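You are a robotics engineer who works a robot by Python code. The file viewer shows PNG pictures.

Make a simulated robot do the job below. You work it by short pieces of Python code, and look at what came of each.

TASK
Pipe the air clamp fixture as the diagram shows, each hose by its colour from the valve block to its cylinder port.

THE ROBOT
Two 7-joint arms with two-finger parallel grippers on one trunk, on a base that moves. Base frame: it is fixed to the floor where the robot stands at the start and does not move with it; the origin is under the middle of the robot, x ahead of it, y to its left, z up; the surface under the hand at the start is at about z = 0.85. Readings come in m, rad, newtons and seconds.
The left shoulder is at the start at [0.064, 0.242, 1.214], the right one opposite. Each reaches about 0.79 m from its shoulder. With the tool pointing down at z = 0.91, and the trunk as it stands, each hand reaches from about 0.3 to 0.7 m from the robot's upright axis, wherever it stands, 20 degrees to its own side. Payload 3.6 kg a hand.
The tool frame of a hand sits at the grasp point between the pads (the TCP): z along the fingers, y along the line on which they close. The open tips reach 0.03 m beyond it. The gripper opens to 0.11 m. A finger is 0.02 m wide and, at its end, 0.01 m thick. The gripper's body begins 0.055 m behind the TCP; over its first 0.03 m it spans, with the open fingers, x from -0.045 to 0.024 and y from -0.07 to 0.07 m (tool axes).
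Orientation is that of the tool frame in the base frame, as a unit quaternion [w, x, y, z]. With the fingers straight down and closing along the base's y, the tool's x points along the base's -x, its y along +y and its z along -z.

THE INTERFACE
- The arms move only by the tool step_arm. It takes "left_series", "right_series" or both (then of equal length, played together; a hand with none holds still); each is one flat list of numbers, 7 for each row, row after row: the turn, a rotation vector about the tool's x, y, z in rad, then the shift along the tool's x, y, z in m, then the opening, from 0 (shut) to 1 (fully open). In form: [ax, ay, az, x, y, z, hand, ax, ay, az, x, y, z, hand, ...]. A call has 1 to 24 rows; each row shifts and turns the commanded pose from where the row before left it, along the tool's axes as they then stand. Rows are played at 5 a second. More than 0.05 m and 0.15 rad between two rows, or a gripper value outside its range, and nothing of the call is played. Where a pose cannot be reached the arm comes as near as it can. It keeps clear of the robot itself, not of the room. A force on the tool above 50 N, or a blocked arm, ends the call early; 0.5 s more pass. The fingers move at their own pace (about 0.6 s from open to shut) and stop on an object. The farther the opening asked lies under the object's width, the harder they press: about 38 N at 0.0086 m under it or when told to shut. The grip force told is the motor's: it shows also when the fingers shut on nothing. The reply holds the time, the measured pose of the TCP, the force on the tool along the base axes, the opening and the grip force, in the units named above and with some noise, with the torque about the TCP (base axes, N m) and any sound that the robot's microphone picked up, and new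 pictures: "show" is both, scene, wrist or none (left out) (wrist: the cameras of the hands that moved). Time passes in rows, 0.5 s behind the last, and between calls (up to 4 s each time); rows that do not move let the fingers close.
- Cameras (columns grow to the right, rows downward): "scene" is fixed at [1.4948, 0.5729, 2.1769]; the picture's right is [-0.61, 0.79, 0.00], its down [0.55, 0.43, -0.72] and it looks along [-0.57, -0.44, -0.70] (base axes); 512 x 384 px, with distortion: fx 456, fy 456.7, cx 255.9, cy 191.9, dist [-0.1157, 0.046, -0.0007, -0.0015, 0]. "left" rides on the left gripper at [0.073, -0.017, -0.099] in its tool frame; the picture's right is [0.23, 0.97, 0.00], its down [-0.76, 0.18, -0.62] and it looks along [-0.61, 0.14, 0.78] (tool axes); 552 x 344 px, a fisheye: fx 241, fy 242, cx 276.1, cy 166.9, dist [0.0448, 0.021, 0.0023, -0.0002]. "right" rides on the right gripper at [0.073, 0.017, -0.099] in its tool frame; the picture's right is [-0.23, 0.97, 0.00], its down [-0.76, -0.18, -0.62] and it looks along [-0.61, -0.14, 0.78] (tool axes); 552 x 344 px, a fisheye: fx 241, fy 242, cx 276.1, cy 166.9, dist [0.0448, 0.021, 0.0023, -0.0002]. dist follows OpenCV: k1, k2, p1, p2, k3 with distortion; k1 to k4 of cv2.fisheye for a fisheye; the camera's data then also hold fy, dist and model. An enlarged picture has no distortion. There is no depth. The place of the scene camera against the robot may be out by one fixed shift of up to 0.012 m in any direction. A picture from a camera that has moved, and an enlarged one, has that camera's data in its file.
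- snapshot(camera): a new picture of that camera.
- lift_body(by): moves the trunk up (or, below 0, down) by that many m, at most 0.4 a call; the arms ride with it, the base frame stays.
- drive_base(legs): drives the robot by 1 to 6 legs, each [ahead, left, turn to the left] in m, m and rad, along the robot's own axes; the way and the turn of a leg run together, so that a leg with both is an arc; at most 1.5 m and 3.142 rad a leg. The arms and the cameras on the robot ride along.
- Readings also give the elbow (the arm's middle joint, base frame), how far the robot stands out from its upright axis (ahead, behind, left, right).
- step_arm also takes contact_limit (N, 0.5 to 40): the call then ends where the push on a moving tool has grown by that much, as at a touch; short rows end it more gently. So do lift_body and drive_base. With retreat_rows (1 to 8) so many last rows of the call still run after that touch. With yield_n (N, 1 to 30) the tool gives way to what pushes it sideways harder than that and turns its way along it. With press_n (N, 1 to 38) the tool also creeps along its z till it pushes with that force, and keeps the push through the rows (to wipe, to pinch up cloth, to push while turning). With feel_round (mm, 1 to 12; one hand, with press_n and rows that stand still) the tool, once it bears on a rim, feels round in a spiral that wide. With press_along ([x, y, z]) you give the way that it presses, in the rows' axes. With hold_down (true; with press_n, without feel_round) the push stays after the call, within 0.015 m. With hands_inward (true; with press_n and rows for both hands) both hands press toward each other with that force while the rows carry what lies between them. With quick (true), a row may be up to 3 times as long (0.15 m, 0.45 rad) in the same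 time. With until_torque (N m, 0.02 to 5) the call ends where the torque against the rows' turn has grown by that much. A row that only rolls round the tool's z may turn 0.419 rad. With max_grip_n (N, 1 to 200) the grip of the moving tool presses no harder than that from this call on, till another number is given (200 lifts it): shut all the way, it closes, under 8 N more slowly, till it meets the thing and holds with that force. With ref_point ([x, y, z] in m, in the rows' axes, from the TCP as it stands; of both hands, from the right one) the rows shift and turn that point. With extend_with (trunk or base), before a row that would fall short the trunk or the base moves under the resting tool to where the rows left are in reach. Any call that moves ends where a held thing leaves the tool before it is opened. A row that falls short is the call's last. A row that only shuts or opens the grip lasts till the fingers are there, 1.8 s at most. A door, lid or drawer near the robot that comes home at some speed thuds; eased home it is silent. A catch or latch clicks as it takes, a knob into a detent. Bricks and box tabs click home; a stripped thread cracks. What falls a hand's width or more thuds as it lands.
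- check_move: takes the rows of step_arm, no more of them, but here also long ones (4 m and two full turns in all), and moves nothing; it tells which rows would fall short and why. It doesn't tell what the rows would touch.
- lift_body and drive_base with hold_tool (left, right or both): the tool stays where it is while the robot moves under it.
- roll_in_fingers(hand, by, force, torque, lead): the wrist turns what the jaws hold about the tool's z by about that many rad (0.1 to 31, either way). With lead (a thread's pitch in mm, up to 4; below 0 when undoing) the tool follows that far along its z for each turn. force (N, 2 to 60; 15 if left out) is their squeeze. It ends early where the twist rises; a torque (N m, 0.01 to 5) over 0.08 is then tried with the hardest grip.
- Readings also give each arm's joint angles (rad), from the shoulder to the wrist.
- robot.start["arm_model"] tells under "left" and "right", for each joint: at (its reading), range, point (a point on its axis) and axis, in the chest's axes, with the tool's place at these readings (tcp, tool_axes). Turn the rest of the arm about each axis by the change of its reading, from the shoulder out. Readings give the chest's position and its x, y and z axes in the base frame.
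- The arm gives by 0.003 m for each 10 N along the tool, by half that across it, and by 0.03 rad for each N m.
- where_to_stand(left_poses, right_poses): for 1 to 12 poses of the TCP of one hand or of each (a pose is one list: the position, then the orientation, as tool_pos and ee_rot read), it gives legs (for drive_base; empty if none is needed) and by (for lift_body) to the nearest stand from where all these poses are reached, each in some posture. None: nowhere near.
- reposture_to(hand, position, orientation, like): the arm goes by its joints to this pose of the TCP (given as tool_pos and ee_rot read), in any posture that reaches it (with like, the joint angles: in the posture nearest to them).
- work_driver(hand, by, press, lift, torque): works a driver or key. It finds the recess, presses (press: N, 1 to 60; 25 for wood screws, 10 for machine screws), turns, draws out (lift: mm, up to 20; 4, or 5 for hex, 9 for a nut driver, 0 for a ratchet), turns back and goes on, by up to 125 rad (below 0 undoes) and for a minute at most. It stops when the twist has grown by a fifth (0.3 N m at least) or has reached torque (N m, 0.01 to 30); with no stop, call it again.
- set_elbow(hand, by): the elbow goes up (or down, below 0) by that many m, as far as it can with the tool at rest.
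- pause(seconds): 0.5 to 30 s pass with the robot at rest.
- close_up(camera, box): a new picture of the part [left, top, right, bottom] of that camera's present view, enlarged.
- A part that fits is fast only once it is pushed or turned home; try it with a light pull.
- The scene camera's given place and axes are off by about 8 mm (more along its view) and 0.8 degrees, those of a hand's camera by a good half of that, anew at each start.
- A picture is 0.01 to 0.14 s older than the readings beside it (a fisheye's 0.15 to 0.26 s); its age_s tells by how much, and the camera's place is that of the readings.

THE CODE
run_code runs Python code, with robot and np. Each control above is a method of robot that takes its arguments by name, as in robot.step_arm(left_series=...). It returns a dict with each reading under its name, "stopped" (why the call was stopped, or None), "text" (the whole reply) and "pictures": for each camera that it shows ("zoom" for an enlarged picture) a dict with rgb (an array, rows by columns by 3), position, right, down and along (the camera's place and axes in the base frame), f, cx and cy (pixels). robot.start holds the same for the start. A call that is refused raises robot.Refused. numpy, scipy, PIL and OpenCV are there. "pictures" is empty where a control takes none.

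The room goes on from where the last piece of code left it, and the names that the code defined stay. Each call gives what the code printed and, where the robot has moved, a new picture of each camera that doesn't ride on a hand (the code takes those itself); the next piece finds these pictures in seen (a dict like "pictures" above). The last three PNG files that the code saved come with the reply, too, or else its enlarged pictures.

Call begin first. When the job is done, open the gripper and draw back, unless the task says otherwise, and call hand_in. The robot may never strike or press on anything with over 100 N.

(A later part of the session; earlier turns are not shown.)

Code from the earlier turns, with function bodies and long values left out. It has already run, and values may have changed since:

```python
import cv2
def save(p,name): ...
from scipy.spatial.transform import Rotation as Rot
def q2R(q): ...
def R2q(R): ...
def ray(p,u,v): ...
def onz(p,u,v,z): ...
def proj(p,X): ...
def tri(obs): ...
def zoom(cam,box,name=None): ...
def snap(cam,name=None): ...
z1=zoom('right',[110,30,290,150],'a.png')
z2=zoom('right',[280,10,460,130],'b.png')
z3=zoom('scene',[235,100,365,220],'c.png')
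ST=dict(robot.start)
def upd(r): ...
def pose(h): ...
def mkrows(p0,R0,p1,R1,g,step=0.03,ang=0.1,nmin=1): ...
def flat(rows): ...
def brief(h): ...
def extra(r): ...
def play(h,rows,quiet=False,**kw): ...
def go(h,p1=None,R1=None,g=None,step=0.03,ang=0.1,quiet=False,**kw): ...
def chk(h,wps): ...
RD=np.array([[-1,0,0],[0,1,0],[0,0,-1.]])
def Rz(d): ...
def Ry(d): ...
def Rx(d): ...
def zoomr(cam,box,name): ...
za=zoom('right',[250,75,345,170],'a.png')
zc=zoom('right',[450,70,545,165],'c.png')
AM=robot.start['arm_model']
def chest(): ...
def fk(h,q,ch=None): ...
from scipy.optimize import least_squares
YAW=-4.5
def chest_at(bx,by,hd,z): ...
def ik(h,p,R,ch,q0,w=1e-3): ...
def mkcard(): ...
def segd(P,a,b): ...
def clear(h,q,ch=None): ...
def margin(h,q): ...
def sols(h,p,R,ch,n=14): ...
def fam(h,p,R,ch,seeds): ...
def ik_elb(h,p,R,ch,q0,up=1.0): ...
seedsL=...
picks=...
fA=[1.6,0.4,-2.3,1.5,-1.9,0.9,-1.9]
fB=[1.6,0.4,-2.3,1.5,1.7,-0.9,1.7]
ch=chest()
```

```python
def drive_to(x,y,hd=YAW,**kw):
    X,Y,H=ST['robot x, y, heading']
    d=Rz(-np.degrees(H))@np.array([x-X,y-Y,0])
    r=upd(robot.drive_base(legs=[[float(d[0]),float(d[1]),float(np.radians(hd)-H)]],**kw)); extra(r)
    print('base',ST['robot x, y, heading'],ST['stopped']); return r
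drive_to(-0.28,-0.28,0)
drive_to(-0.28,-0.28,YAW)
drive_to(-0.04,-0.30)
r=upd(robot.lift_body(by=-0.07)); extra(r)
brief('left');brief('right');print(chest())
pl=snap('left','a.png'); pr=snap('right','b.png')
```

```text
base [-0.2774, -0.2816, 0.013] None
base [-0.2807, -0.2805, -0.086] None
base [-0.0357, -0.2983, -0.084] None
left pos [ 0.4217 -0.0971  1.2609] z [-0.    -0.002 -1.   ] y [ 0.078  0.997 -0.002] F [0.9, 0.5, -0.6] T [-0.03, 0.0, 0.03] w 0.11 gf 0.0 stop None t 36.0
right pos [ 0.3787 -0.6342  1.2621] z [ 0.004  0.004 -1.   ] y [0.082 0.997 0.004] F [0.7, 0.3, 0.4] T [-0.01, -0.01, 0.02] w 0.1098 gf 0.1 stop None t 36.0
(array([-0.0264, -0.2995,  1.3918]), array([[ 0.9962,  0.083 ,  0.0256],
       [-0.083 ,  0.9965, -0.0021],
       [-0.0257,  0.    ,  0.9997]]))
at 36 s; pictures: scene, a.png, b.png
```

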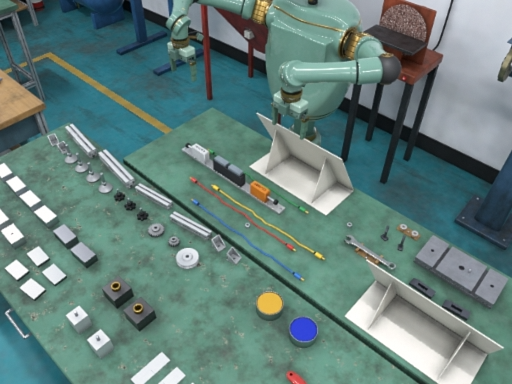

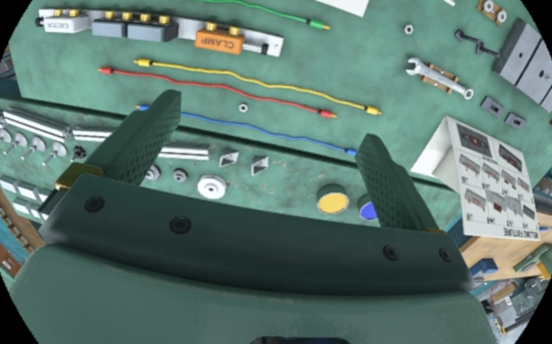

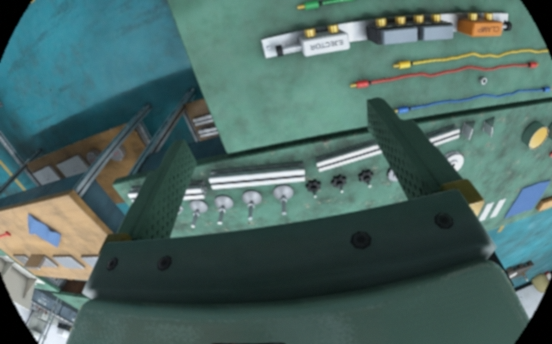

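```python
def arm(h):
    q=np.array(ST[h+'_joint angles']); print('  ',h,'q',q,'elb',ST[h+'_elbow'],'clr %.3f'%clear(h,q))
R0_=Rz(YAW)@RD
chk('right',[([0.33,-0.56,1.10],R0_),([0.33,-0.56,1.0],R0_)])
go('right',[0.33,-0.56,1.10],R0_); arm('right')
go('right',[0.33,-0.56,1.0],R0_); arm('right')
pr=snap('right','a.png')
PORT={'CPull':[0.4075,-0.1774,0.896],'CPush':[0.4044,-0.2206,0.8952],'V1':[0.3973,-0.313,0.8967],'V2':[0.3927,-0.3534,0.8981],'V3':[0.3896,-0.3926,0.8988],'V4':[0.3865,-0.4325,0.8988],'EPush':[0.3802,-0.5257,0.8971],'EPull':[0.3768,-0.5701,0.8965]}
PORT={k:np.array(v) for k,v in PORT.items()}
def zat(cam,full,X,half=46,name=None):
    c=proj(full,X); x0=int(np.clip(c[0]-half,0,552-2*half)); y0=int(np.clip(c[1]-half,0,344-2*half))
    return zoom(cam,[x0,y0,x0+2*half,y0+2*half],name)
zz=zat('right',pr,PORT['EPull'],46,'b.png'); print(proj(zz,PORT['EPull']))
zz2=zat('right',pr,PORT['V4'],46,'c.png'); print(proj(zz2,PORT['V4']))
```

```text
every row is in reach
   >> right joints allow a turn about the tool's z of: [5.934, -0.698]
right pos [ 0.3286 -0.5613  1.0979] z [ 0.002  0.004 -1.   ] y [0.082 0.997 0.004] F [-0.9, -0.5, 0.0] T [0.01, 0.0, -0.01] w 0.1098 gf 0.0 stop None t 38.6
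   right q [ 1.616  0.888 -1.948  2.012 -2.142  1.466 -2.421] elb [0.1726, -0.784, 1.3864] clr 0.207
   >> right joints allow a turn about the tool's z of: [5.934, -0.873]
right pos [ 0.3312 -0.5623  1.0003] z [-0.01  -0.002 -1.   ] y [ 0.072  0.997 -0.002] F [1.4, 0.5, -0.7] T [-0.01, 0.0, -0.01] w 0.1098 gf 0.0 stop None t 39.8
   right q [ 1.4    0.798 -1.988  1.829 -2.225  1.279 -2.374] elb [0.1865, -0.7663, 1.3345] clr 0.192
[277.7814 289.5136]
[237.2588 304.9966]
at 40 s; pictures: scene, a.png, b.png, c.png
```

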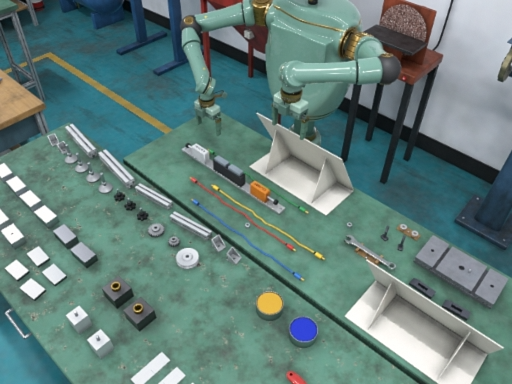

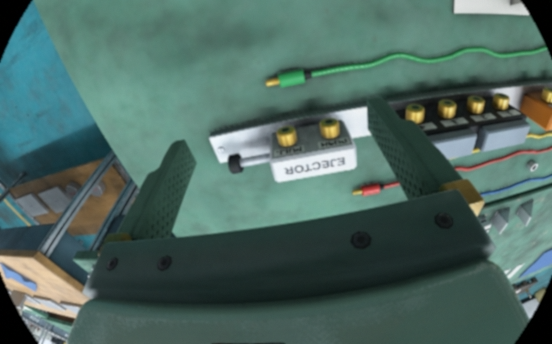

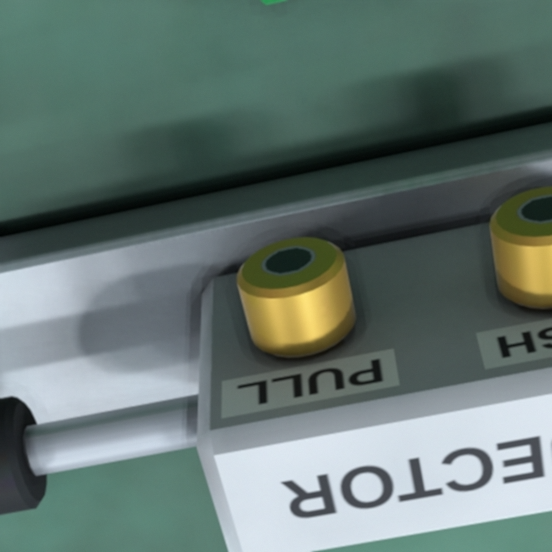

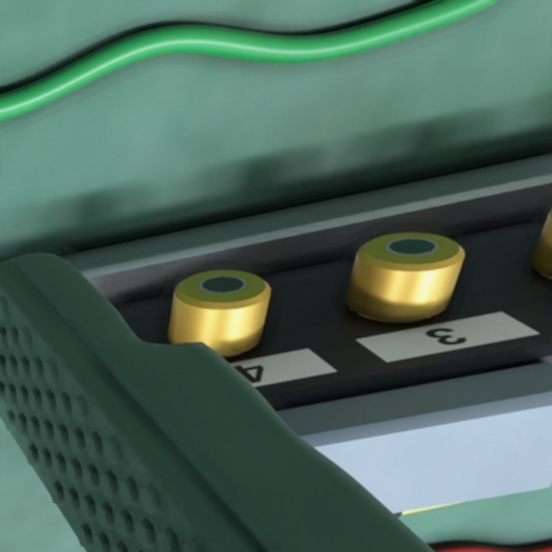

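```python
from scipy import ndimage as ndi
def holes(p):
    im=cv2.GaussianBlur(p['rgb'].astype(np.float32),(0,0),1.0); R_,G_,B_=im[...,0],im[...,1],im[...,2]
    yel=(B_<0.68*G_)&(R_>0.62*G_)&(R_<1.5*G_)&(G_>35)
    fill=ndi.binary_fill_holes(yel); hl=fill&~yel
    lab,n=ndi.label(hl); out=[]
    for i in range(1,n+1):
        m=lab==i; a=m.sum()
        if a<60: continue
        if im[m].mean()>110: continue
        ys,xs=np.nonzero(m); ev=np.linalg.eigvalsh(np.cov(xs,ys))
        if abs(a/(4*np.pi*np.sqrt(ev[0]*ev[1]))-1)>0.05: continue
        out.append((xs.mean(),ys.mean(),a,2*np.sqrt(ev[1]),2*np.sqrt(ev[0])))
    return out
print(holes(zz),holes(zz2))
OBS={'left':[],'right':[]}
def meta(p): return {k:v for k,v in p.items() if k!='rgb'}
VIEW=[0]
def observe(h,names=None,tol=0.014):
    full=snap(h); got=[]; VIEW[0]+=1
    for n in (names or PORT):
        c=proj(full,PORT[n]); d=np.linalg.norm(PORT[n]-full['position'])
        if not(40<c[0]<512 and 12<c[1]<215) or d>0.33: continue
        z=zat(h,full,PORT[n]); c=proj(z,PORT[n]); hs=holes(z)
        if not hs: continue
        b=min(hs,key=lambda t:np.hypot(t[0]-c[0],t[1]-c[1]))
        if np.hypot(b[0]-c[0],b[1]-c[1])/z['f']*d<tol and b[4]>0.2*b[3]:
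            OBS[h].append((VIEW[0],n,meta(z),b[0],b[1],b[3])); got.append(n)
    print('  seen',got); return full
observe('right')
for p,R in [([0.31,-0.54,0.96],Rz(YAW)@RD),([0.33,-0.56,0.98],Rz(35)@RD),([0.35,-0.57,0.98],Rz(65)@RD),([0.33,-0.54,0.98],Rz(-35)@RD),([0.33,-0.56,1.0],Rz(YAW)@Ry(-20)@RD)]:
    go('right',p,R); arm('right'); full=observe('right')
save(full,'a.png')
```

```text
[(np.float64(287.9432013769363), np.float64(260.171256454389), np.int64(1162), np.float64(27.51676177732741), np.float64(13.458577966538195))] [(np.float64(411.80392156862746), np.float64(246.01568627450982), np.int64(765), np.float64(26.923256496719493), np.float64(9.070349712389593)), (np.float64(222.55460992907803), np.float64(284.0), np.int64(705), np.float64(24.16878631848465), np.float64(9.308240077108026))]
  seen ['V2', 'V3', 'V4', 'EPush', 'EPull']
   >> right joints allow a turn about the tool's z of: [5.76, -1.047]
right pos [ 0.3071 -0.5396  0.9587] z [ 0.002 -0.006 -1.   ] y [ 0.082  0.997 -0.006] F [-0.1, 0.0, 0.6] T [-0.01, -0.03, -0.02] w 0.1098 gf 0.1 stop None t 40.7
   right q [ 1.293  0.74  -2.007  1.827 -2.346  1.222 -2.22 ] elb [0.1938, -0.7537, 1.3062] clr 0.163
  seen ['V1', 'V2', 'V3', 'EPush', 'EPull']
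   >> right joints allow a turn about the tool's z of: [6.283, -0.175]
right pos [ 0.3319 -0.5588  0.9803] z [ 0.002  0.001 -1.   ] y [-0.574  0.819 -0.001] F [0.7, -0.4, 0.2] T [0.01, -0.01, 0.02] w 0.1098 gf 0.1 stop None t 42.6
   right q [ 1.447  0.731 -2.126  1.784 -2.171  1.131 -2.967] elb [0.1992, -0.7529, 1.3416] clr 0.189
  seen ['V3', 'V4', 'EPush', 'EPull']
   >> right hand out of reach, approached as far as the arm can: row 4 (row 4: joint 3, 7 at its end (1 is at the shoulder); short by 0.003 m and 0.087 rad) | right joints allow a turn about the tool's z of: [6.283, 0.0]
right pos [ 0.3397 -0.561   0.9794] z [ 0.011  0.    -1.   ] y [-0.738  0.675 -0.008] F [0.2, -0.3, -0.2] T [0.02, 0.0, -0.02] w 0.1098 gf 0.0 stop None t 43.6
   right q [ 1.73   0.525 -2.553  1.773 -1.859  0.756 -3.011] elb [0.24, -0.7077, 1.4022] clr 0.194
  seen ['V4', 'EPush', 'EPull']
   >> right joints allow a turn about the tool's z of: [5.236, -1.396]
right pos [ 0.3312 -0.5399  0.981 ] z [ 0.001 -0.003 -1.   ] y [ 0.572  0.82  -0.001] F [0.3, 0.1, 0.1] T [-0.02, 0.01, -0.01] w 0.1098 gf 0.1 stop None t 46.9
   right q [ 1.45   0.705 -2.107  1.817 -2.197  1.171 -1.703] elb [0.2056, -0.7452, 1.3352] clr 0.170
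  seen ['V3', 'V4', 'EPush', 'EPull']
   >> right joints allow a turn about the tool's z of: [5.061, -1.396]
right pos [ 0.3278 -0.5613  1.0001] z [ 0.34  -0.023 -0.94 ] y [0.075 0.997 0.003] F [-0.2, 0.7, 0.0] T [0.01, 0.0, 0.02] w 0.1098 gf 0.0 stop None t 48.6
   right q [ 1.546  0.812 -2.281  2.07  -2.751  1.096 -1.773] elb [0.1852, -0.7744, 1.358] clr 0.178
  seen ['V2', 'V3', 'V4', 'EPush', 'EPull']
at 49 s; pictures: scene, a.png
```

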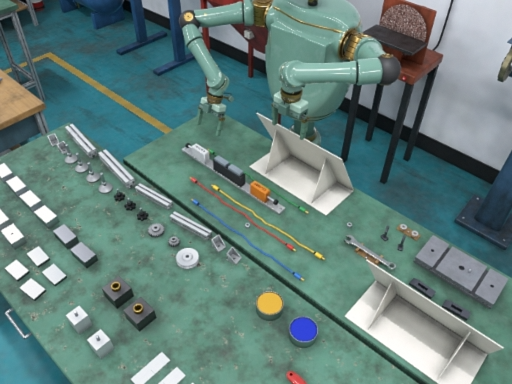

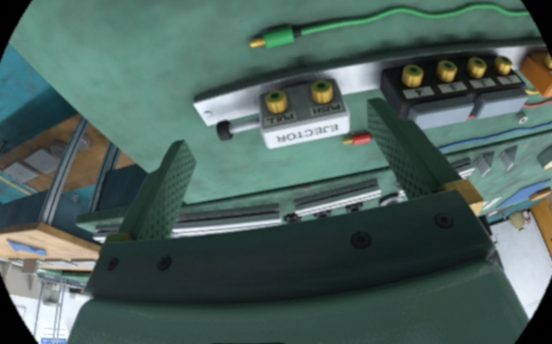

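```python
print(meta(full)); 
for o in OBS['right'][-5:]: print(o[0],o[1],o[2]['right'],o[2]['down'],o[2]['along'],o[2]['f'],o[2]['cx'],o[2]['cy'])
```

```text
{'position': array([ 0.2268, -0.5376,  1.0689]), 'right': array([0.2841, 0.9554, 0.081 ]), 'down': array([ 0.4904, -0.2175,  0.8439]), 'along': array([ 0.8238, -0.2   , -0.5303]), 'f': 241.0, 'cx': 276.1, 'cy': 166.9, 'fy': 242.0, 'dist': array([ 0.0448,  0.021 ,  0.0023, -0.0002]), 'model': 'fisheye', 'age_s': 0.233}
6 V2 [0.2841 0.9554 0.081 ] [ 0.4904 -0.2175  0.8439] [ 0.8238 -0.2    -0.5303] 595.9 -441.1 644.4
6 V3 [0.2841 0.9554 0.081 ] [ 0.4904 -0.2175  0.8439] [ 0.8238 -0.2    -0.5303] 733.5 -417.7 678.6
6 V4 [0.2841 0.9554 0.081 ] [ 0.4904 -0.2175  0.8439] [ 0.8238 -0.2    -0.5303] 894.9 -356.2 710.8
6 EPush [0.2841 0.9554 0.081 ] [ 0.4904 -0.2175  0.8439] [ 0.8238 -0.2    -0.5303] 1236.5 20.9 721.0
6 EPull [0.2841 0.9554 0.081 ] [ 0.4904 -0.2175  0.8439] [ 0.8238 -0.2    -0.5303] 1314.7 294.6 682.3
at 49 s; pictures: none, as the robot has not moved
```

```python
CAL={'left':np.zeros(6),'right':np.zeros(6)}
def corr(p,c):
    q=dict(p); M=np.array([p['right'],p['down'],p['along']]).T
    U,_,Vt=np.linalg.svd(M); M=U@Vt
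    q['position']=np.array(p['position'])+M@c[:3]; M2=M@Rot.from_rotvec(c[3:6]).as_matrix()
    q['right'],q['down'],q['along']=M2.T; return q
def BA(verbose=True):
    names=sorted({o[1] for h in OBS for o in OBS[h]},key=list(PORT).index)
    views=sorted({o[0] for h in OBS for o in OBS[h]})
    def unpack(x):
        return {'left':x[:6],'right':x[6:12]},{n:x[12+3*i:15+3*i] for i,n in enumerate(names)},{v:x[12+3*len(names)+6*i:18+3*len(names)+6*i] for i,v in enumerate(views)}
    def f(x,raw=False):
        c,P,V=unpack(x); res=[]
        for h in OBS:
            for v,n,m,a,b,_ in OBS[h]:
                q=corr(m,c[h]+(0 if raw else V[v])); d=np.linalg.norm(P[n]-q['position'])
                e=(proj(q,P[n])-[a,b])/m['f']*((P[n]-q['position'])@q['along'])
                res+=list(e/0.00015)
        if raw: return np.array(res)*0.15
        for h in c: res+=list(c[h][:3]/0.004)+list(c[h][3:]/0.007)
        for v in V: res+=list(V[v][:3]/0.0003)+list(V[v][3:]/0.001)
        return np.array(res)
    x0=np.r_[CAL['left'],CAL['right'],np.concatenate([PORT[n] for n in names]),np.zeros(6*len(views))]
    s=least_squares(f,x0,x_scale=1e-3); c,P,V=unpack(s.x)
    cov=np.linalg.inv(s.jac.T@s.jac); sd=np.sqrt(np.diag(cov))
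    for h in c: CAL[h]=c[h].copy()
    for n in P: PORT[n]=P[n].copy()
    if verbose:
        print('cost',s.cost,'n',len(s.fun),'raw rms mm',f(s.x,True).std())
        print(CAL,sd[:12])
        for i,n in enumerate(names): print(n,PORT[n],sd[12+3*i:15+3*i])
        for v in V: print(v,V[v])
BA()
for o in OBS['right']:
    if o[1]=='EPull':
        q=corr(o[2],CAL['right']); print('hole radius',o[5]/q['f']*((PORT['EPull']-q['position'])@q['along']))
```

```text
cost 563.1901490358804 n 100 raw rms mm 6.827255854541715
{'left': array([0., 0., 0., 0., 0., 0.]), 'right': array([-0.0011, -0.0063,  0.0102, -0.0294, -0.013 ,  0.0252])} [0.004  0.004  0.004  0.007  0.007  0.007  0.0009 0.0009 0.0012 0.0022 0.004  0.004 ]
V1 [-2.972  -4.2908  4.0303] [33183.1354 38984.9895 30836.2573]
V2 [ 0.3986 -0.3637  0.8942] [0.0012 0.0018 0.0019]
V3 [ 0.395  -0.402   0.8948] [0.0009 0.0013 0.0017]
V4 [ 0.3912 -0.4398  0.8945] [0.0008 0.001  0.0016]
EPush [ 0.3808 -0.5289  0.8948] [0.0005 0.0004 0.0016]
EPull [ 0.375  -0.5708  0.8963] [0.0005 0.0004 0.0016]
1 [ 0.0001  0.0016 -0.0028 -0.0017  0.0057  0.0054]
2 [-0.0014  0.0015  0.0008 -0.0034 -0.0043  0.0021]
3 [ 0.     -0.0007  0.0007  0.0027 -0.0011 -0.0016]
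4 [ 0.001  -0.0008  0.0008  0.0026  0.0013 -0.0006]
5 [-0.0004  0.0001 -0.001  -0.0033  0.004  -0.0116]
6 [ 0.0006 -0.0018  0.0016  0.0025 -0.0059  0.0067]
hole radius 0.004413004487847556
hole radius 0.004506566482987718
hole radius 0.004520765728547155
hole radius 0.0045748133937907574
hole radius 0.004588754381857418
hole radius 0.0044732319570821005
at 49 s; pictures: none, as the robot has not moved
```

```python
PORT['V1']=np.array([0.3973,-0.313,0.8967])
for n in ['EPull','EPush','V4','V3','V2']:
    ob=[o for o in OBS['right'] if o[1]==n]
    X,res=tri([(o[2],o[3],o[4]) for o in ob]); print(n,X,[o[0] for o in ob],res)
    for o in ob: print('    ',o[0],(proj(o[2],X)-[o[3],o[4]]).round(1),round(o[3],1),round(o[4],1),round(o[5],1),o[2]['f'],onz(o[2],o[3],o[4],0.896))
```

```text
EPull [ 0.3783 -0.5682  0.8908] [1, 2, 3, 4, 5, 6] [0.0029, 0.003, 0.0003, 0.0015, 0.0006, 0.0015]
     1 [ 2.2 16.8] 287.9 260.2 27.5 1385.7 [ 0.3722 -0.567   0.896 ]
     2 [-18.1  -4.3] 313.2 258.0 30.0 1399.9 [ 0.3756 -0.5642  0.896 ]
     3 [ 1.1 -1.6] 299.4 280.9 30.8 1368.5 [ 0.3754 -0.5688  0.896 ]
     4 [9.3 3.6] 291.8 280.7 32.0 1358.4 [ 0.3757 -0.5707  0.896 ]
     5 [ 3.7 -1. ] 285.7 261.6 30.1 1398.1 [ 0.3753 -0.5664  0.896 ]
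     6 [ 3.1 -8.7] 287.8 286.3 28.2 1314.7 [ 0.3754 -0.5683  0.896 ]
EPush [ 0.3826 -0.523   0.8898] [1, 2, 3, 4, 5, 6] [0.0034, 0.003, 0.0002, 0.0011, 0.0016, 0.0008]
     1 [ 8.4 17.3] 263.7 266.7 27.5 1317.8 [ 0.3753 -0.5244  0.896 ]
     2 [-18.8  -4. ] 300.3 256.3 30.9 1375.4 [ 0.3789 -0.5201  0.896 ]
     3 [-1.  -1.2] 282.9 273.2 29.3 1403.4 [ 0.3788 -0.5249  0.896 ]
     4 [5.7 3.2] 272.7 271.9 29.7 1403.4 [ 0.3791 -0.5268  0.896 ]
     5 [-3.1 -9.3] 274.9 278.8 31.7 1306.9 [ 0.3809 -0.5225  0.896 ]
     6 [ 3.2 -3.6] 262.7 287.5 28.0 1236.5 [ 0.3778 -0.5241  0.896 ]
V4 [ 0.3904 -0.4283  0.8893] [1, 3, 4, 5, 6] [0.0042, 0.001, 0.0003, 0.0053, 0.0018]
     1 [11.8 14.1] 222.5 284.0 24.2 949.7 [ 0.3819 -0.4346  0.896 ]
     3 [-4.7 -1.6] 253.2 257.1 24.5 1228.2 [ 0.3859 -0.4327  0.896 ]
     4 [0.8 1. ] 244.8 251.7 24.1 1266.3 [ 0.3862 -0.4349  0.896 ]
     5 [-16.4 -20.4] 248.8 331.4 31.6 830.8 [ 0.3925 -0.4296  0.896 ]
     6 [-5.8  7.5] 236.1 294.3 24.4 894.9 [ 0.3826 -0.4315  0.896 ]
V3 [ 0.3935 -0.387   0.8901] [1, 2, 3, 5, 6] [0.0052, 0.0031, 0.0004, 0.0068, 0.0027]
     1 [16.6 12.2] 210.7 291.8 22.4 788.6 [ 0.3849 -0.3961  0.896 ]
     2 [-17.9   0.2] 252.9 272.2 27.2 859.3 [ 0.3892 -0.3877  0.896 ]
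     3 [-1.3  1.4] 241.6 248.5 22.0 1115.1 [ 0.3889 -0.3933  0.896 ]
     5 [-12.2 -26.9] 249.4 273.1 31.9 646.1 [ 0.3977 -0.3898  0.896 ]
     6 [-5.6 11. ] 229.6 297.7 22.0 733.5 [ 0.3848 -0.3919  0.896 ]
V2 [ 0.383  -0.3597  0.9027] [1, 2, 6] [0.0035, 0.0031, 0.002]
     1 [16.5 -5.4] 202.6 296.7 20.7 648.8 [ 0.3876 -0.3579  0.896 ]
     2 [-16.8  -3.7] 241.0 280.9 25.3 699.9 [ 0.3921 -0.3483  0.896 ]
     6 [-4.4  7.4] 223.8 300.6 19.9 595.9 [ 0.3868 -0.3526  0.896 ]
at 49 s; pictures: none, as the robot has not moved
```

```python
PORT.update({'V2':np.array([0.3927,-0.3534,0.897]),'V3':np.array([0.3896,-0.3926,0.897]),'V4':np.array([0.3865,-0.4325,0.897]),'EPush':np.array([0.379,-0.525,0.897]),'EPull':np.array([0.3755,-0.569,0.897])})
go('right',[0.32,-0.55,0.97],R0_)
for i in range(7):
    full=snap('right'); z=zoom('right',[250,90,342,182]); hs=holes(z)
    p,R=pose('right'); pf,Rf,_,_=fk('right',ST['right_joint angles'])
    print(ST['clock'],p,Rot.from_matrix(R@R0_.T).as_rotvec(),'cam',full['position'],full['along'],[np.round(h_[:2],1) for h_ in hs],'fk',pf,Rot.from_matrix(Rf@R0_.T).as_rotvec())
    upd(robot.pause(seconds=0.5))
```

```text
>> right joints allow a turn about the tool's z of: [5.76, -0.873]
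right pos [ 0.3218 -0.5504  0.971 ] z [-0.002  0.    -1.   ] y [ 0.078  0.997 -0.   ] F [0.6, -0.7, 0.7] T [-0.02, 0.01, 0.01] w 0.1098 gf 0.0 stop None t 50.0
50.0 [ 0.3218 -0.5504  0.971 ] [0.0001 0.002  0.0005] cam [ 0.2507 -0.5279  1.0696] [ 0.5917 -0.1886 -0.7838] [array([436.6, 381.9]), array([156.3, 434.4])] fk [ 0.3211 -0.5493  0.9702] [-0.0005  0.0031 -0.001 ]
50.5 [ 0.3217 -0.5506  0.9706] [-0.0019  0.0021  0.0005] cam [ 0.2505 -0.528   1.0692] [ 0.5921 -0.1891 -0.7834] [array([440.9, 384. ]), array([160.2, 436.4])] fk [ 0.3208 -0.5494  0.9693] [-0.0007  0.0027 -0.0001]
51.0 [ 0.3218 -0.5506  0.9706] [-0.002   0.0001  0.0005] cam [ 0.2506 -0.528   1.0692] [ 0.5922 -0.1892 -0.7833] [array([441.5, 383.1]), array([160.8, 435.6])] fk [ 0.3208 -0.5494  0.9692] [-0.0007  0.0028 -0.0001]
51.5 [ 0.3219 -0.5506  0.9706] [-0.002   0.0001  0.0005] cam [ 0.2506 -0.528   1.0692] [ 0.5922 -0.1892 -0.7833] [array([441.8, 383.1]), array([161.1, 435.6])] fk [ 0.3208 -0.5494  0.9692] [-0.0007  0.0028 -0.0001]
52.0 [ 0.3219 -0.5506  0.9706] [-0.002   0.0001  0.0005] cam [ 0.2506 -0.528   1.0692] [ 0.5922 -0.1892 -0.7833] [array([441.7, 383.2]), array([161. , 435.7])] fk [ 0.3208 -0.5494  0.9692] [-0.0007  0.0028 -0.0001]
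52.6 [ 0.3219 -0.5506  0.9706] [-0.002   0.0001  0.0005] cam [ 0.2506 -0.528   1.0692] [ 0.5922 -0.1892 -0.7833] [array([441.6, 383.2]), array([161. , 435.7])] fk [ 0.3209 -0.5494  0.9692] [-0.0007  0.0028 -0.0001]
53.1 [ 0.3219 -0.5506  0.9706] [-0.002   0.0001  0.0005] cam [ 0.2507 -0.528   1.0692] [ 0.5922 -0.1892 -0.7833] [array([441.7, 383.2]), array([160.9, 435.6])] fk [ 0.3209 -0.5494  0.9692] [-0.0007  0.0028 -0.0001]
at 54 s; pictures: scene, 115_zoom.png, 118_zoom.png, 121_zoom.png
```

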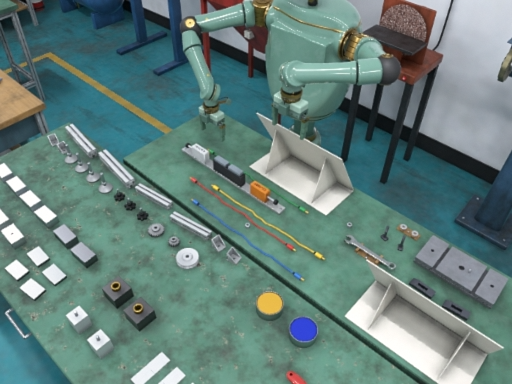

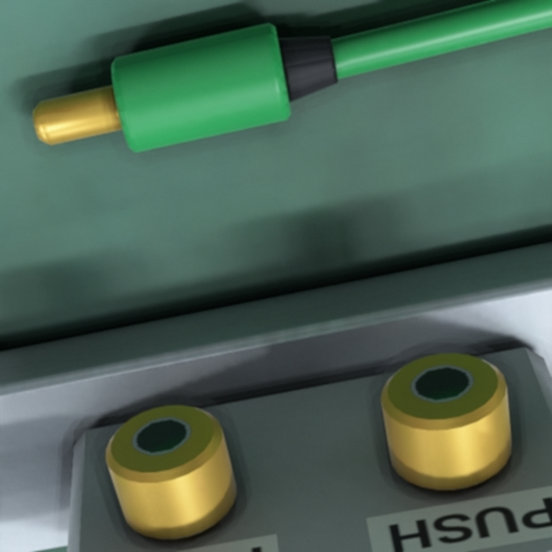

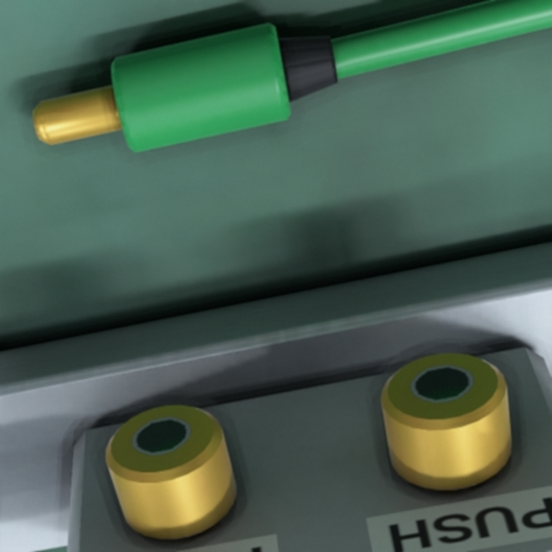

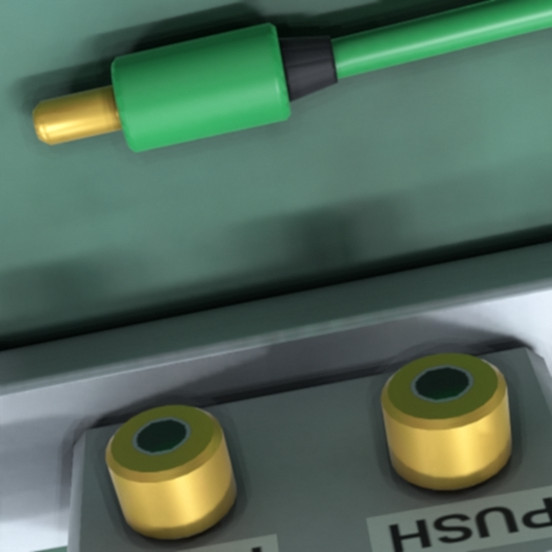

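```python
qs={1:[1.4,0.798,-1.988,1.829,-2.225,1.279,-2.374],2:[1.293,0.74,-2.007,1.827,-2.346,1.222,-2.22],3:[1.447,0.731,-2.126,1.784,-2.171,1.131,-2.967],4:[1.73,0.525,-2.553,1.773,-1.859,0.756,-3.011],5:[1.45,0.705,-2.107,1.817,-2.197,1.171,-1.703],6:[1.546,0.812,-2.281,2.07,-2.751,1.096,-1.773]}
print(chest())
def camR(p):
    M=np.array([p['right'],p['down'],p['along']]).T; U,_,Vt=np.linalg.svd(M); return U@Vt
p,R=pose('right'); print(R.T@(full['position']-p)); print(R.T@camR(full))
def nomcam(h):
    s=1 if h=='right' else -1
    al=np.array([-0.6065,-0.1419*s,0.7823]); al/=np.linalg.norm(al); rt=np.array([-0.2278*s,0.9737,0]); rt-=al*(al@rt); rt/=np.linalg.norm(rt)
    return np.array([0.0732,0.0171*s,-0.0985]),np.array([rt,np.cross(al,rt),al]).T
for v,q in qs.items():
    P,Rf,_,_=fk('right',q); t,M=nomcam('right')
    m=[o[2] for o in OBS['right'] if o[0]==v][0]
    print(v,(P+Rf@t-m['position']),Rot.from_matrix(Rf@M@camR(m).T).as_rotvec())
```

```text
(array([-0.025 , -0.2998,  1.3877]), array([[ 0.9962,  0.083 ,  0.0274],
       [-0.083 ,  0.9965, -0.0023],
       [-0.0275,  0.    ,  0.9996]]))
[ 0.0727  0.0168 -0.0986]
[[-0.228  -0.7628 -0.605 ]
 [ 0.9737 -0.1793 -0.1409]
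 [-0.001  -0.6212  0.7836]]
1 [ 0.0001  0.0004 -0.0063] [0.001  0.0008 0.0002]
2 [-0.     -0.0009 -0.0069] [-0.0004  0.0021  0.0003]
3 [ 0.0007  0.0008 -0.0063] [-0.0015  0.0034 -0.0002]
4 [ 0.0008  0.0013 -0.0005] [-0.002  -0.0012 -0.0001]
5 [-0.0007  0.0002 -0.0006] [ 0.0007 -0.0005  0.0001]
6 [ 0.0011  0.0013 -0.0008] [ 0.0006 -0.002  -0.0014]
at 54 s; pictures: none, as the robot has not moved
```

```python
OBS['right']=[o for o in OBS['right'] if o[0]==1]
CAL['right']=np.zeros(6)
def rest(t=1.0): upd(robot.pause(seconds=t))
_extra=extra
def extra(r):
    L=[l for l in r['text'].split('\n') if l.strip() and 'joints allow a turn' not in l and not any(l.startswith(k) for k in ['clock','left_','right_','trunk travel','robot x','stands out','chest '])]
    if L: print('   >>',' | '.join(L))
observe('right')
for p,R in [([0.31,-0.53,0.95],Rz(YAW)@RD),([0.33,-0.56,0.98],Rz(33)@RD),([0.33,-0.54,0.98],Rz(-45)@RD),([0.34,-0.50,0.99],Rz(-75)@RD),([0.33,-0.56,1.0],Rz(YAW)@Ry(-20)@RD),([0.37,-0.55,1.0],Rz(YAW)@Rx(20)@RD),([0.37,-0.47,0.99],Rz(YAW)@RD)]:
    go('right',p,R,quiet=True); rest(); arm('right'); full=observe('right')
OBS['right']=[o for o in OBS['right'] if o[1]!='V1']
BA()
save(full,'a.png')
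```

```text
seen ['V2', 'V3', 'EPush', 'EPull']
   right q [ 1.435  0.632 -2.22   1.81  -2.227  1.052 -2.072] elb [0.2177, -0.7286, 1.3261] clr 0.152
  seen ['V1', 'V2', 'EPush', 'EPull']
   right q [ 1.56   0.688 -2.281  1.798 -2.073  1.012 -2.862] elb [0.2129, -0.7447, 1.3572] clr 0.190
  seen ['V3', 'V4', 'EPush', 'EPull']
   right q [ 1.403  0.73  -2.039  1.813 -2.231  1.22  -1.573] elb [0.1976, -0.7505, 1.3258] clr 0.173
  seen ['V4', 'EPush', 'EPull']
   right q [ 1.335  0.634 -1.923  1.787 -2.299  1.347 -1.019] elb [0.2137, -0.7264, 1.3098] clr 0.136
  seen ['V4']
   right q [ 1.559  0.803 -2.292  2.065 -2.744  1.089 -1.766] elb [0.1875, -0.7679, 1.3606] clr 0.177
  seen ['V2', 'V3', 'V4', 'EPush', 'EPull']
   right q [ 1.459  0.806 -2.098  1.641 -1.618  0.819 -2.667] elb [0.1851, -0.7674, 1.3481] clr 0.226
  seen ['V3', 'V4', 'EPush', 'EPull']
   right q [ 1.546  0.394 -2.232  1.613 -1.943  1.047 -2.171] elb [0.2603, -0.6644, 1.3647] clr 0.134
  seen ['V2', 'V3', 'V4', 'EPush', 'EPull']
cost 129.3916789660671 n 134 raw rms mm 1.2469922743218127
{'left': array([0., 0., 0., 0., 0., 0.]), 'right': array([-0.0031, -0.0018,  0.0062, -0.004 ,  0.0156,  0.0077])} [0.004  0.004  0.004  0.007  0.007  0.007  0.0006 0.0007 0.0008 0.002  0.0026 0.0027]
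V2 [ 0.3947 -0.3516  0.8928] [0.0006 0.0008 0.0012]
V3 [ 0.3913 -0.3918  0.8931] [0.0005 0.0006 0.001 ]
V4 [ 0.3882 -0.4315  0.8929] [0.0004 0.0005 0.001 ]
EPush [ 0.3808 -0.5236  0.8928] [0.0003 0.0003 0.0009]
EPull [ 0.3772 -0.567   0.8927] [0.0004 0.0003 0.0009]
1 [ 0.      0.0019 -0.0023 -0.0029  0.005   0.0031]
7 [ 0.0001 -0.0006  0.0002  0.0012 -0.0003 -0.0012]
8 [ 0.0002  0.0002 -0.     -0.0006  0.0005 -0.0008]
9 [-0.     -0.0004  0.0004  0.0013 -0.0008 -0.0007]
10 [-0.0006 -0.0001  0.0007 -0.0004 -0.0019 -0.0004]
11 [ 0.0003  0.     -0.0001  0.      0.0005  0.0003]
12 [ 0.0007 -0.0005  0.0006  0.0004 -0.0005  0.0014]
13 [-0.0003 -0.0005  0.0004  0.0007 -0.0013 -0.0007]
14 [-0.0003 -0.0001  0.0002  0.0001 -0.0009 -0.0008]
at 74 s; pictures: scene, a.png
```

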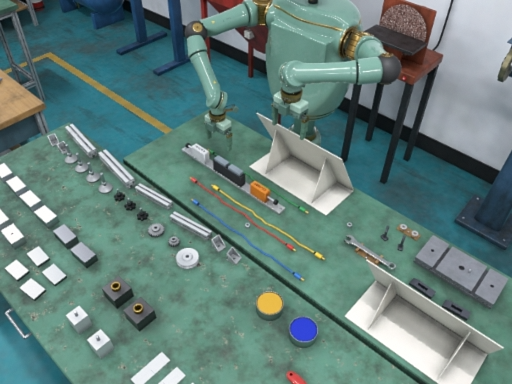

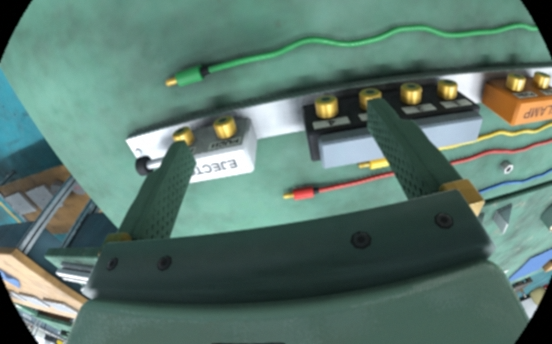

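```python
OBS['right']=[o for o in OBS['right'] if o[0]!=1]
BA()
def C_(h,p): return corr(p,CAL[h])
z1c=C_('right',z1); z2c=C_('right',z2)
print('top corner',tri([(z1c,298,41),(z3,114,42)]))
print('base corner',tri([(z1c,433,117),(z3,93,214)]),onz(z1c,433,117,0.855))
print('base corner L',tri([(z2c,541,95),(z3,338,367)]),onz(z2c,541,95,0.855))
print('rib1',onz(z2c,32,160,0.857),'rib2',onz(z2c,413,95,0.857))
for px in[(0,87),(260,44),(520,0)]: print(onz(z2c,*px,1.112))
zg=zat('right',full,[0.335,-0.56,0.862],46,'a.png')
z=zoom('scene',[195,40,335,180],'b.png')
```

```text
cost 19.030872602150616 n 118 raw rms mm 0.5263635449121861
{'left': array([0., 0., 0., 0., 0., 0.]), 'right': array([-0.0013, -0.0021,  0.0051, -0.005 ,  0.0078,  0.0039])} [0.004  0.004  0.004  0.007  0.007  0.007  0.0006 0.0007 0.0008 0.0021 0.0027 0.0029]
V2 [ 0.3956 -0.35    0.8915] [0.0007 0.0008 0.0012]
V3 [ 0.392  -0.3905  0.8921] [0.0005 0.0006 0.0011]
V4 [ 0.3887 -0.4306  0.8923] [0.0004 0.0005 0.001 ]
EPush [ 0.3812 -0.5233  0.8924] [0.0003 0.0003 0.0009]
EPull [ 0.3776 -0.5671  0.8926] [0.0004 0.0003 0.001 ]
7 [-0.0001 -0.0003 -0.0003  0.0009  0.0002 -0.0003]
8 [ 0.0001  0.0003 -0.0004 -0.0007  0.0008  0.0001]
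9 [-0.0002 -0.0002  0.0001  0.0006 -0.0006 -0.0005]
10 [-0.0006  0.0002  0.0003 -0.0008 -0.0016 -0.0004]
11 [ 0.0003 -0.0001 -0.0002  0.0005  0.0006  0.0003]
12 [ 0.0006  0.0001  0.     -0.0002  0.001   0.0011]
13 [-0.0001 -0.0001  0.0001 -0.     -0.0005 -0.0002]
14 [ 0.0001  0.0001  0.0003 -0.0004  0.0002 -0.0001]
top corner (array([ 0.2752, -0.3623,  1.1225]), [0.0115, 0.0115])
base corner (array([ 0.3152, -0.3671,  0.8591]), [0.0121, 0.0121]) [ 0.309  -0.3573  0.855 ]
base corner L (array([0.3525, 0.0464, 0.8618]), [0.0088, 0.0088]) [0.3477 0.0596 0.855 ]
rib1 [ 0.3061 -0.2724  0.857 ] rib2 [ 0.3285 -0.0239  0.857 ]
[ 0.2739 -0.2933  1.112 ]
[ 0.2812 -0.2218  1.112 ]
[ 0.2879 -0.155   1.112 ]
at 74 s; pictures: a.png, b.png
```

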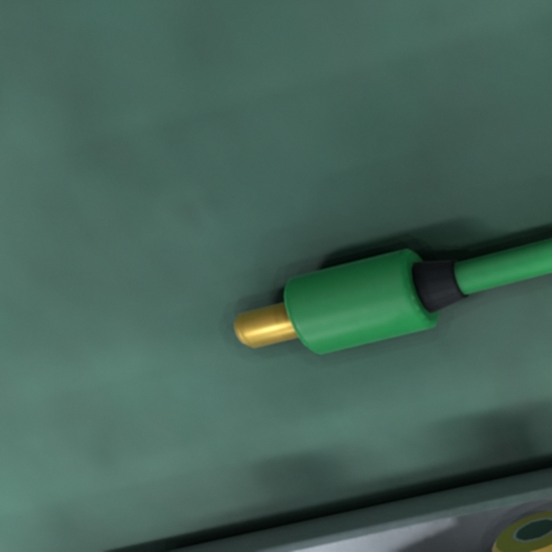

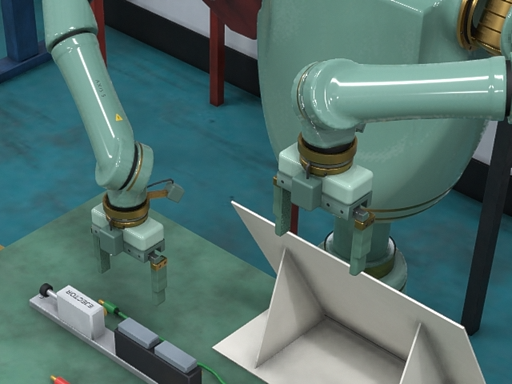

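```python
cT0=np.array([0.268,-0.36,1.115]);cT1=np.array([0.310,0.062,1.115]);cB0=np.array([0.12,-0.34,0.855]);cB1=np.array([0.16,0.08,0.855])
def mkcard():
    P=[]
    for a in np.linspace(0,1,50):
        for b in np.linspace(0,1,30): P.append((cT0*(1-a)+cT1*a)*b+(cB0*(1-a)+cB1*a)*(1-b))
    for f,t in (([0.306,-0.272,0.855],[0.250,-0.267,1.06]),([0.331,-0.024,0.855],[0.277,-0.019,1.06])):
        for b in np.linspace(0,1,30): P.append(np.array(f)*b+np.array(t)*(1-b))
    return np.array(P)
CARD=mkcard()
def boxd(L,lo,hi): return np.linalg.norm(np.maximum(np.maximum(np.array(lo)-L,L-np.array(hi)),0),axis=1).min()
def hclear(h,P,R):
    L=(CARD-np.array(P))@R; s=1 if h=='right' else -1
    return dict(body=round(boxd(L,[-0.045,-0.075,-0.125],[0.03,0.075,-0.03]),3),wrist=round(segd(L,np.array([0,0,-0.12]),np.array([0,0,-0.22]))-0.05,3),cam=round(np.linalg.norm(L-[0.082,0.019*s,-0.11],axis=1).min()-0.032,3))
zgc=C_('right',zg)
# plug dims from two views
zprev=C_('right',zc) 
tipA=(234,330); 
print('tip',tri([(zgc,236,330),(C_('right',za),94,114),(C_('right',z1),160,244)]))
for zc_ in (0.860,):
    for n,px in dict(tip=(236,330),front=(297,318),rear=(425,288),boot=(465,276),s1=(345,265),s2=(370,343),t1=(262,308),t2=(272,344),h1=(500,251),h2=(507,284)).items(): print(n,onz(zgc,*px,zc_))
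P,R=pose('right'); print(hclear('right',P,R))
zs=z
for X in (P+R@[0.073,0.017,-0.099],P,P+R@[0.11,0.025,-0.12],P+R@[0,0,-0.19]): print(proj(zs,X-[0,0.022,0]))
go('right',[0.38,-0.58,1.15],R0_); arm('right')
for p,R in [([0.45,-0.15,1.2],R0_),([0.44,-0.15,1.0],R0_),([0.385,-0.19,0.96],R0_),([0.37,-0.177,0.915],R0_),([0.36,-0.31,0.915],R0_)]: print(p,hclear('left',p,R))
```

```text
tip (array([ 0.3372, -0.5759,  0.8584]), [0.0013, 0.0008, 0.0005])
tip [ 0.3357 -0.5747  0.86  ]
front [ 0.3373 -0.5616  0.86  ]
rear [ 0.3397 -0.5341  0.86  ]
boot [ 0.34   -0.5255  0.86  ]
s1 [ 0.3312 -0.5469  0.86  ]
s2 [ 0.346  -0.5501  0.86  ]
t1 [ 0.3335 -0.5672  0.86  ]
t2 [ 0.3403 -0.5693  0.86  ]
h1 [ 0.3378 -0.5168  0.86  ]
h2 [ 0.3438 -0.5182  0.86  ]
{'body': np.float64(0.085), 'wrist': np.float64(0.1), 'cam': np.float64(0.057)}
[173.0937 204.0521]
[135.1632 272.613 ]
[193.0507 184.3122]
[127.9591 168.9929]
right pos [ 0.3773 -0.5784  1.1482] z [ 0.002  0.004 -1.   ] y [0.076 0.997 0.004] F [0.4, 0.1, 0.3] T [0.0, -0.02, -0.02] w 0.1098 gf 0.0 stop None t 75.8
   right q [ 1.95   0.766 -2.227  1.843 -1.785  1.319 -2.562] elb [0.1893, -0.7559, 1.4596] clr 0.278
[0.45, -0.15, 1.2] {'body': np.float64(0.173), 'wrist': np.float64(0.21), 'cam': np.float64(0.178)}
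[0.44, -0.15, 1.0] {'body': np.float64(0.119), 'wrist': np.float64(0.1), 'cam': np.float64(0.037)}
[0.385, -0.19, 0.96] {'body': np.float64(0.074), 'wrist': np.float64(0.05), 'cam': np.float64(0.006)}
[0.37, -0.177, 0.915] {'body': np.float64(0.055), 'wrist': np.float64(0.033), 'cam': np.float64(0.015)}
[0.36, -0.31, 0.915] {'body': np.float64(0.05), 'wrist': np.float64(0.037), 'cam': np.float64(0.017)}
at 76 s; pictures: scene
```

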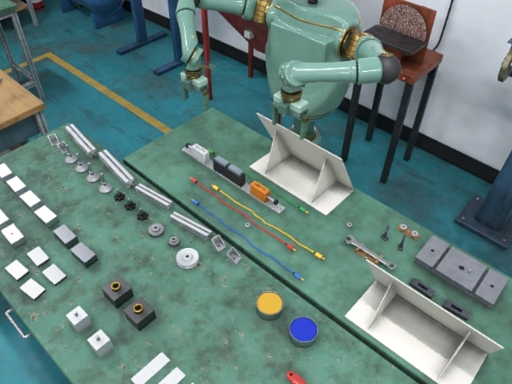

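```python
def Rt(yaw,tilt=0): return Rz(yaw)@Ry(tilt)@RD   # tilt>0: wrist leans toward plug tip (+x at yaw 0)
print(Rt(0,12)[:,2])
def pathclear(h,wps):
    p0,R0=pose(h); worst=(9,None)
    for p1,R1 in wps:
        p1=np.array(p1,float); rv=Rot.from_matrix(R0.T@R1).as_rotvec()
        for s in np.linspace(0,1,12):
            c=hclear(h,p0+s*(p1-p0),R0@Rot.from_rotvec(s*rv).as_matrix()); k=min(c,key=c.get)
            if c[k]<worst[0]: worst=(float(c[k]),k,(p0+s*(p1-p0)).round(3))
        p0,R0=p1,R1
    return worst
LV=[([0.46,-0.15,1.2],Rt(YAW,12)),([0.45,-0.15,1.05],Rt(YAW,12)),([0.40,-0.19,0.98],Rt(YAW,12)),([0.385,-0.2,0.96],Rt(YAW,12)),([0.40,-0.26,0.99],Rt(YAW,12)),([0.40,-0.19,0.98],Rt(45,10)),([0.40,-0.12,0.98],Rt(-40,10)),([0.42,-0.2,1.0],Rt(YAW,12)@Rx(-18))]
for p,R in LV: print(p,hclear('left',p,R))
print(pathclear('left',LV))
chk('left',LV)
go('left',*LV[0]); arm('left')
go('left',*LV[1]); arm('left')
```

```text
[-0.2079  0.     -0.9781]
[0.46, -0.15, 1.2] {'body': np.float64(0.189), 'wrist': np.float64(0.231), 'cam': np.float64(0.206)}
[0.45, -0.15, 1.05] {'body': np.float64(0.139), 'wrist': np.float64(0.143), 'cam': np.float64(0.087)}
[0.4, -0.19, 0.98] {'body': np.float64(0.105), 'wrist': np.float64(0.091), 'cam': np.float64(0.027)}
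[0.385, -0.2, 0.96] {'body': np.float64(0.085), 'wrist': np.float64(0.081), 'cam': np.float64(0.021)}
[0.4, -0.26, 0.99] {'body': np.float64(0.112), 'wrist': np.float64(0.097), 'cam': np.float64(0.033)}
[0.4, -0.19, 0.98] {'body': np.float64(0.052), 'wrist': np.float64(0.079), 'cam': np.float64(0.059)}
[0.4, -0.12, 0.98] {'body': np.float64(0.059), 'wrist': np.float64(0.076), 'cam': np.float64(0.016)}
[0.42, -0.2, 1.0] {'body': np.float64(0.118), 'wrist': np.float64(0.11), 'cam': np.float64(0.045)}
(0.014, 'cam', array([ 0.4  , -0.133,  0.98 ]))
every row is in reach
left pos [ 0.4618 -0.1531  1.2007] z [-0.204  0.014 -0.979] y [ 0.078  0.997 -0.002] F [0.8, 0.5, 0.3] T [0.02, 0.01, -0.04] w 0.11 gf 0.1 stop None t 77.5
   left q [ 1.81   0.524 -1.941  1.407 -1.747  1.798 -2.899] elb [0.3045, 0.0495, 1.4434] clr 0.265
left pos [ 0.4492 -0.1483  1.05  ] z [-0.206  0.014 -0.978] y [ 0.078  0.997 -0.002] F [-0.5, -0.4, -0.1] T [0.0, -0.02, 0.01] w 0.11 gf 0.0 stop None t 79.2
   left q [ 1.508  0.494 -1.965  1.323 -1.817  1.511 -2.8  ] elb [0.3049, 0.0394, 1.3553] clr 0.183
at 79 s; pictures: scene
```

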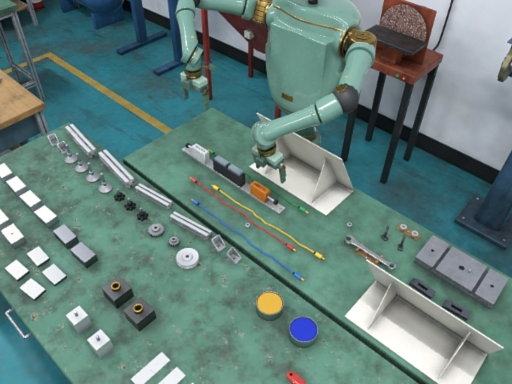

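```python
for n in('V1','CPush','CPull'): pass
nn=Rz(YAW)@np.array([1.,0,0]); tt=Rz(YAW)@np.array([0,1.,0])
PORT['V1']=PORT['V2']+0.04*tt; PORT['CPush']=PORT['V1']+0.0925*tt; PORT['CPull']=PORT['CPush']+0.0436*tt
for p,R in [LV[2],LV[3],LV[4],LV[5],([0.40,-0.26,0.99],Rt(75,5)),([0.42,-0.2,1.0],Rt(YAW+15,8)@Rx(15))]:
    pc=pathclear('left',[(p,R)])
    if pc[0]<0.015: print('skip',pc); continue
    go('left',p,R,quiet=True); rest(); arm('left'); full=observe('left')
    if p==LV[3][0]: save(full,'a.png'); zoom('scene',[205,80,335,210],'b.png')
print(ST['left_contact_force'])
BA()
```

```text
left q [ 1.367  0.412 -1.976  1.372 -1.894  1.381 -2.578] elb [0.3077, 0.0171, 1.3144] clr 0.140
  seen ['CPull', 'CPush']
   left q [ 1.318  0.398 -1.983  1.391 -1.929  1.33  -2.508] elb [0.3041, 0.0105, 1.2981] clr 0.123
  seen ['CPull', 'CPush']
   left q [ 1.361  0.244 -1.948  1.267 -1.878  1.408 -2.531] elb [0.314, -0.0364, 1.3104] clr 0.144
  seen []
   left q [ 1.281  0.543 -1.85   1.501 -2.007  1.264 -1.653] elb [0.2892, 0.051, 1.2994] clr 0.127
  seen []
   left q [ 1.248  0.387 -1.77   1.494 -2.217  1.358 -0.953] elb [0.3, 0.0067, 1.2847] clr 0.122
  seen []
   left q [ 1.29   0.586 -1.81   1.494 -1.868  1.119 -2.299] elb [0.2848, 0.0661, 1.3035] clr 0.138
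  seen []
[-0.5, 0.3, -0.4]
cost 19.90787061125936 n 138 raw rms mm 0.498759249751374
{'left': array([ 0.0001,  0.0001, -0.0002,  0.0005, -0.0011, -0.0027]), 'right': array([-0.0013, -0.0021,  0.0051, -0.005 ,  0.0078,  0.0039])} [0.004  0.004  0.004  0.0069 0.007  0.0066 0.0006 0.0007 0.0008 0.0021 0.0027 0.0029]
CPull [ 0.4096 -0.1754  0.8894] [0.0045 0.0043 0.0055]
CPush [ 0.4052 -0.2213  0.889 ] [0.0045 0.0043 0.0056]
V2 [ 0.3956 -0.35    0.8915] [0.0007 0.0008 0.0012]
V3 [ 0.392  -0.3905  0.8921] [0.0005 0.0006 0.0011]
V4 [ 0.3887 -0.4306  0.8923] [0.0004 0.0005 0.001 ]
EPush [ 0.3812 -0.5233  0.8924] [0.0003 0.0003 0.0009]
EPull [ 0.3776 -0.5671  0.8926] [0.0004 0.0003 0.001 ]
7 [-0.0001 -0.0003 -0.0003  0.0009  0.0002 -0.0003]
8 [ 0.0001  0.0003 -0.0004 -0.0007  0.0008  0.0001]
9 [-0.0002 -0.0002  0.0001  0.0006 -0.0006 -0.0005]
10 [-0.0006  0.0002  0.0003 -0.0008 -0.0016 -0.0004]
11 [ 0.0003 -0.0001 -0.0002  0.0005  0.0006  0.0003]
12 [ 0.0006  0.0001  0.     -0.0002  0.001   0.0011]
13 [-0.0001 -0.0001  0.0001 -0.     -0.0005 -0.0002]
14 [ 0.0001  0.0001  0.0003 -0.0004  0.0002 -0.0001]
15 [-0.0002  0.     -0.     -0.     -0.0004 -0.0001]
16 [ 0.0002 -0.      0.      0.0001  0.0004  0.0001]
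at 95 s; pictures: scene, a.png, b.png
```

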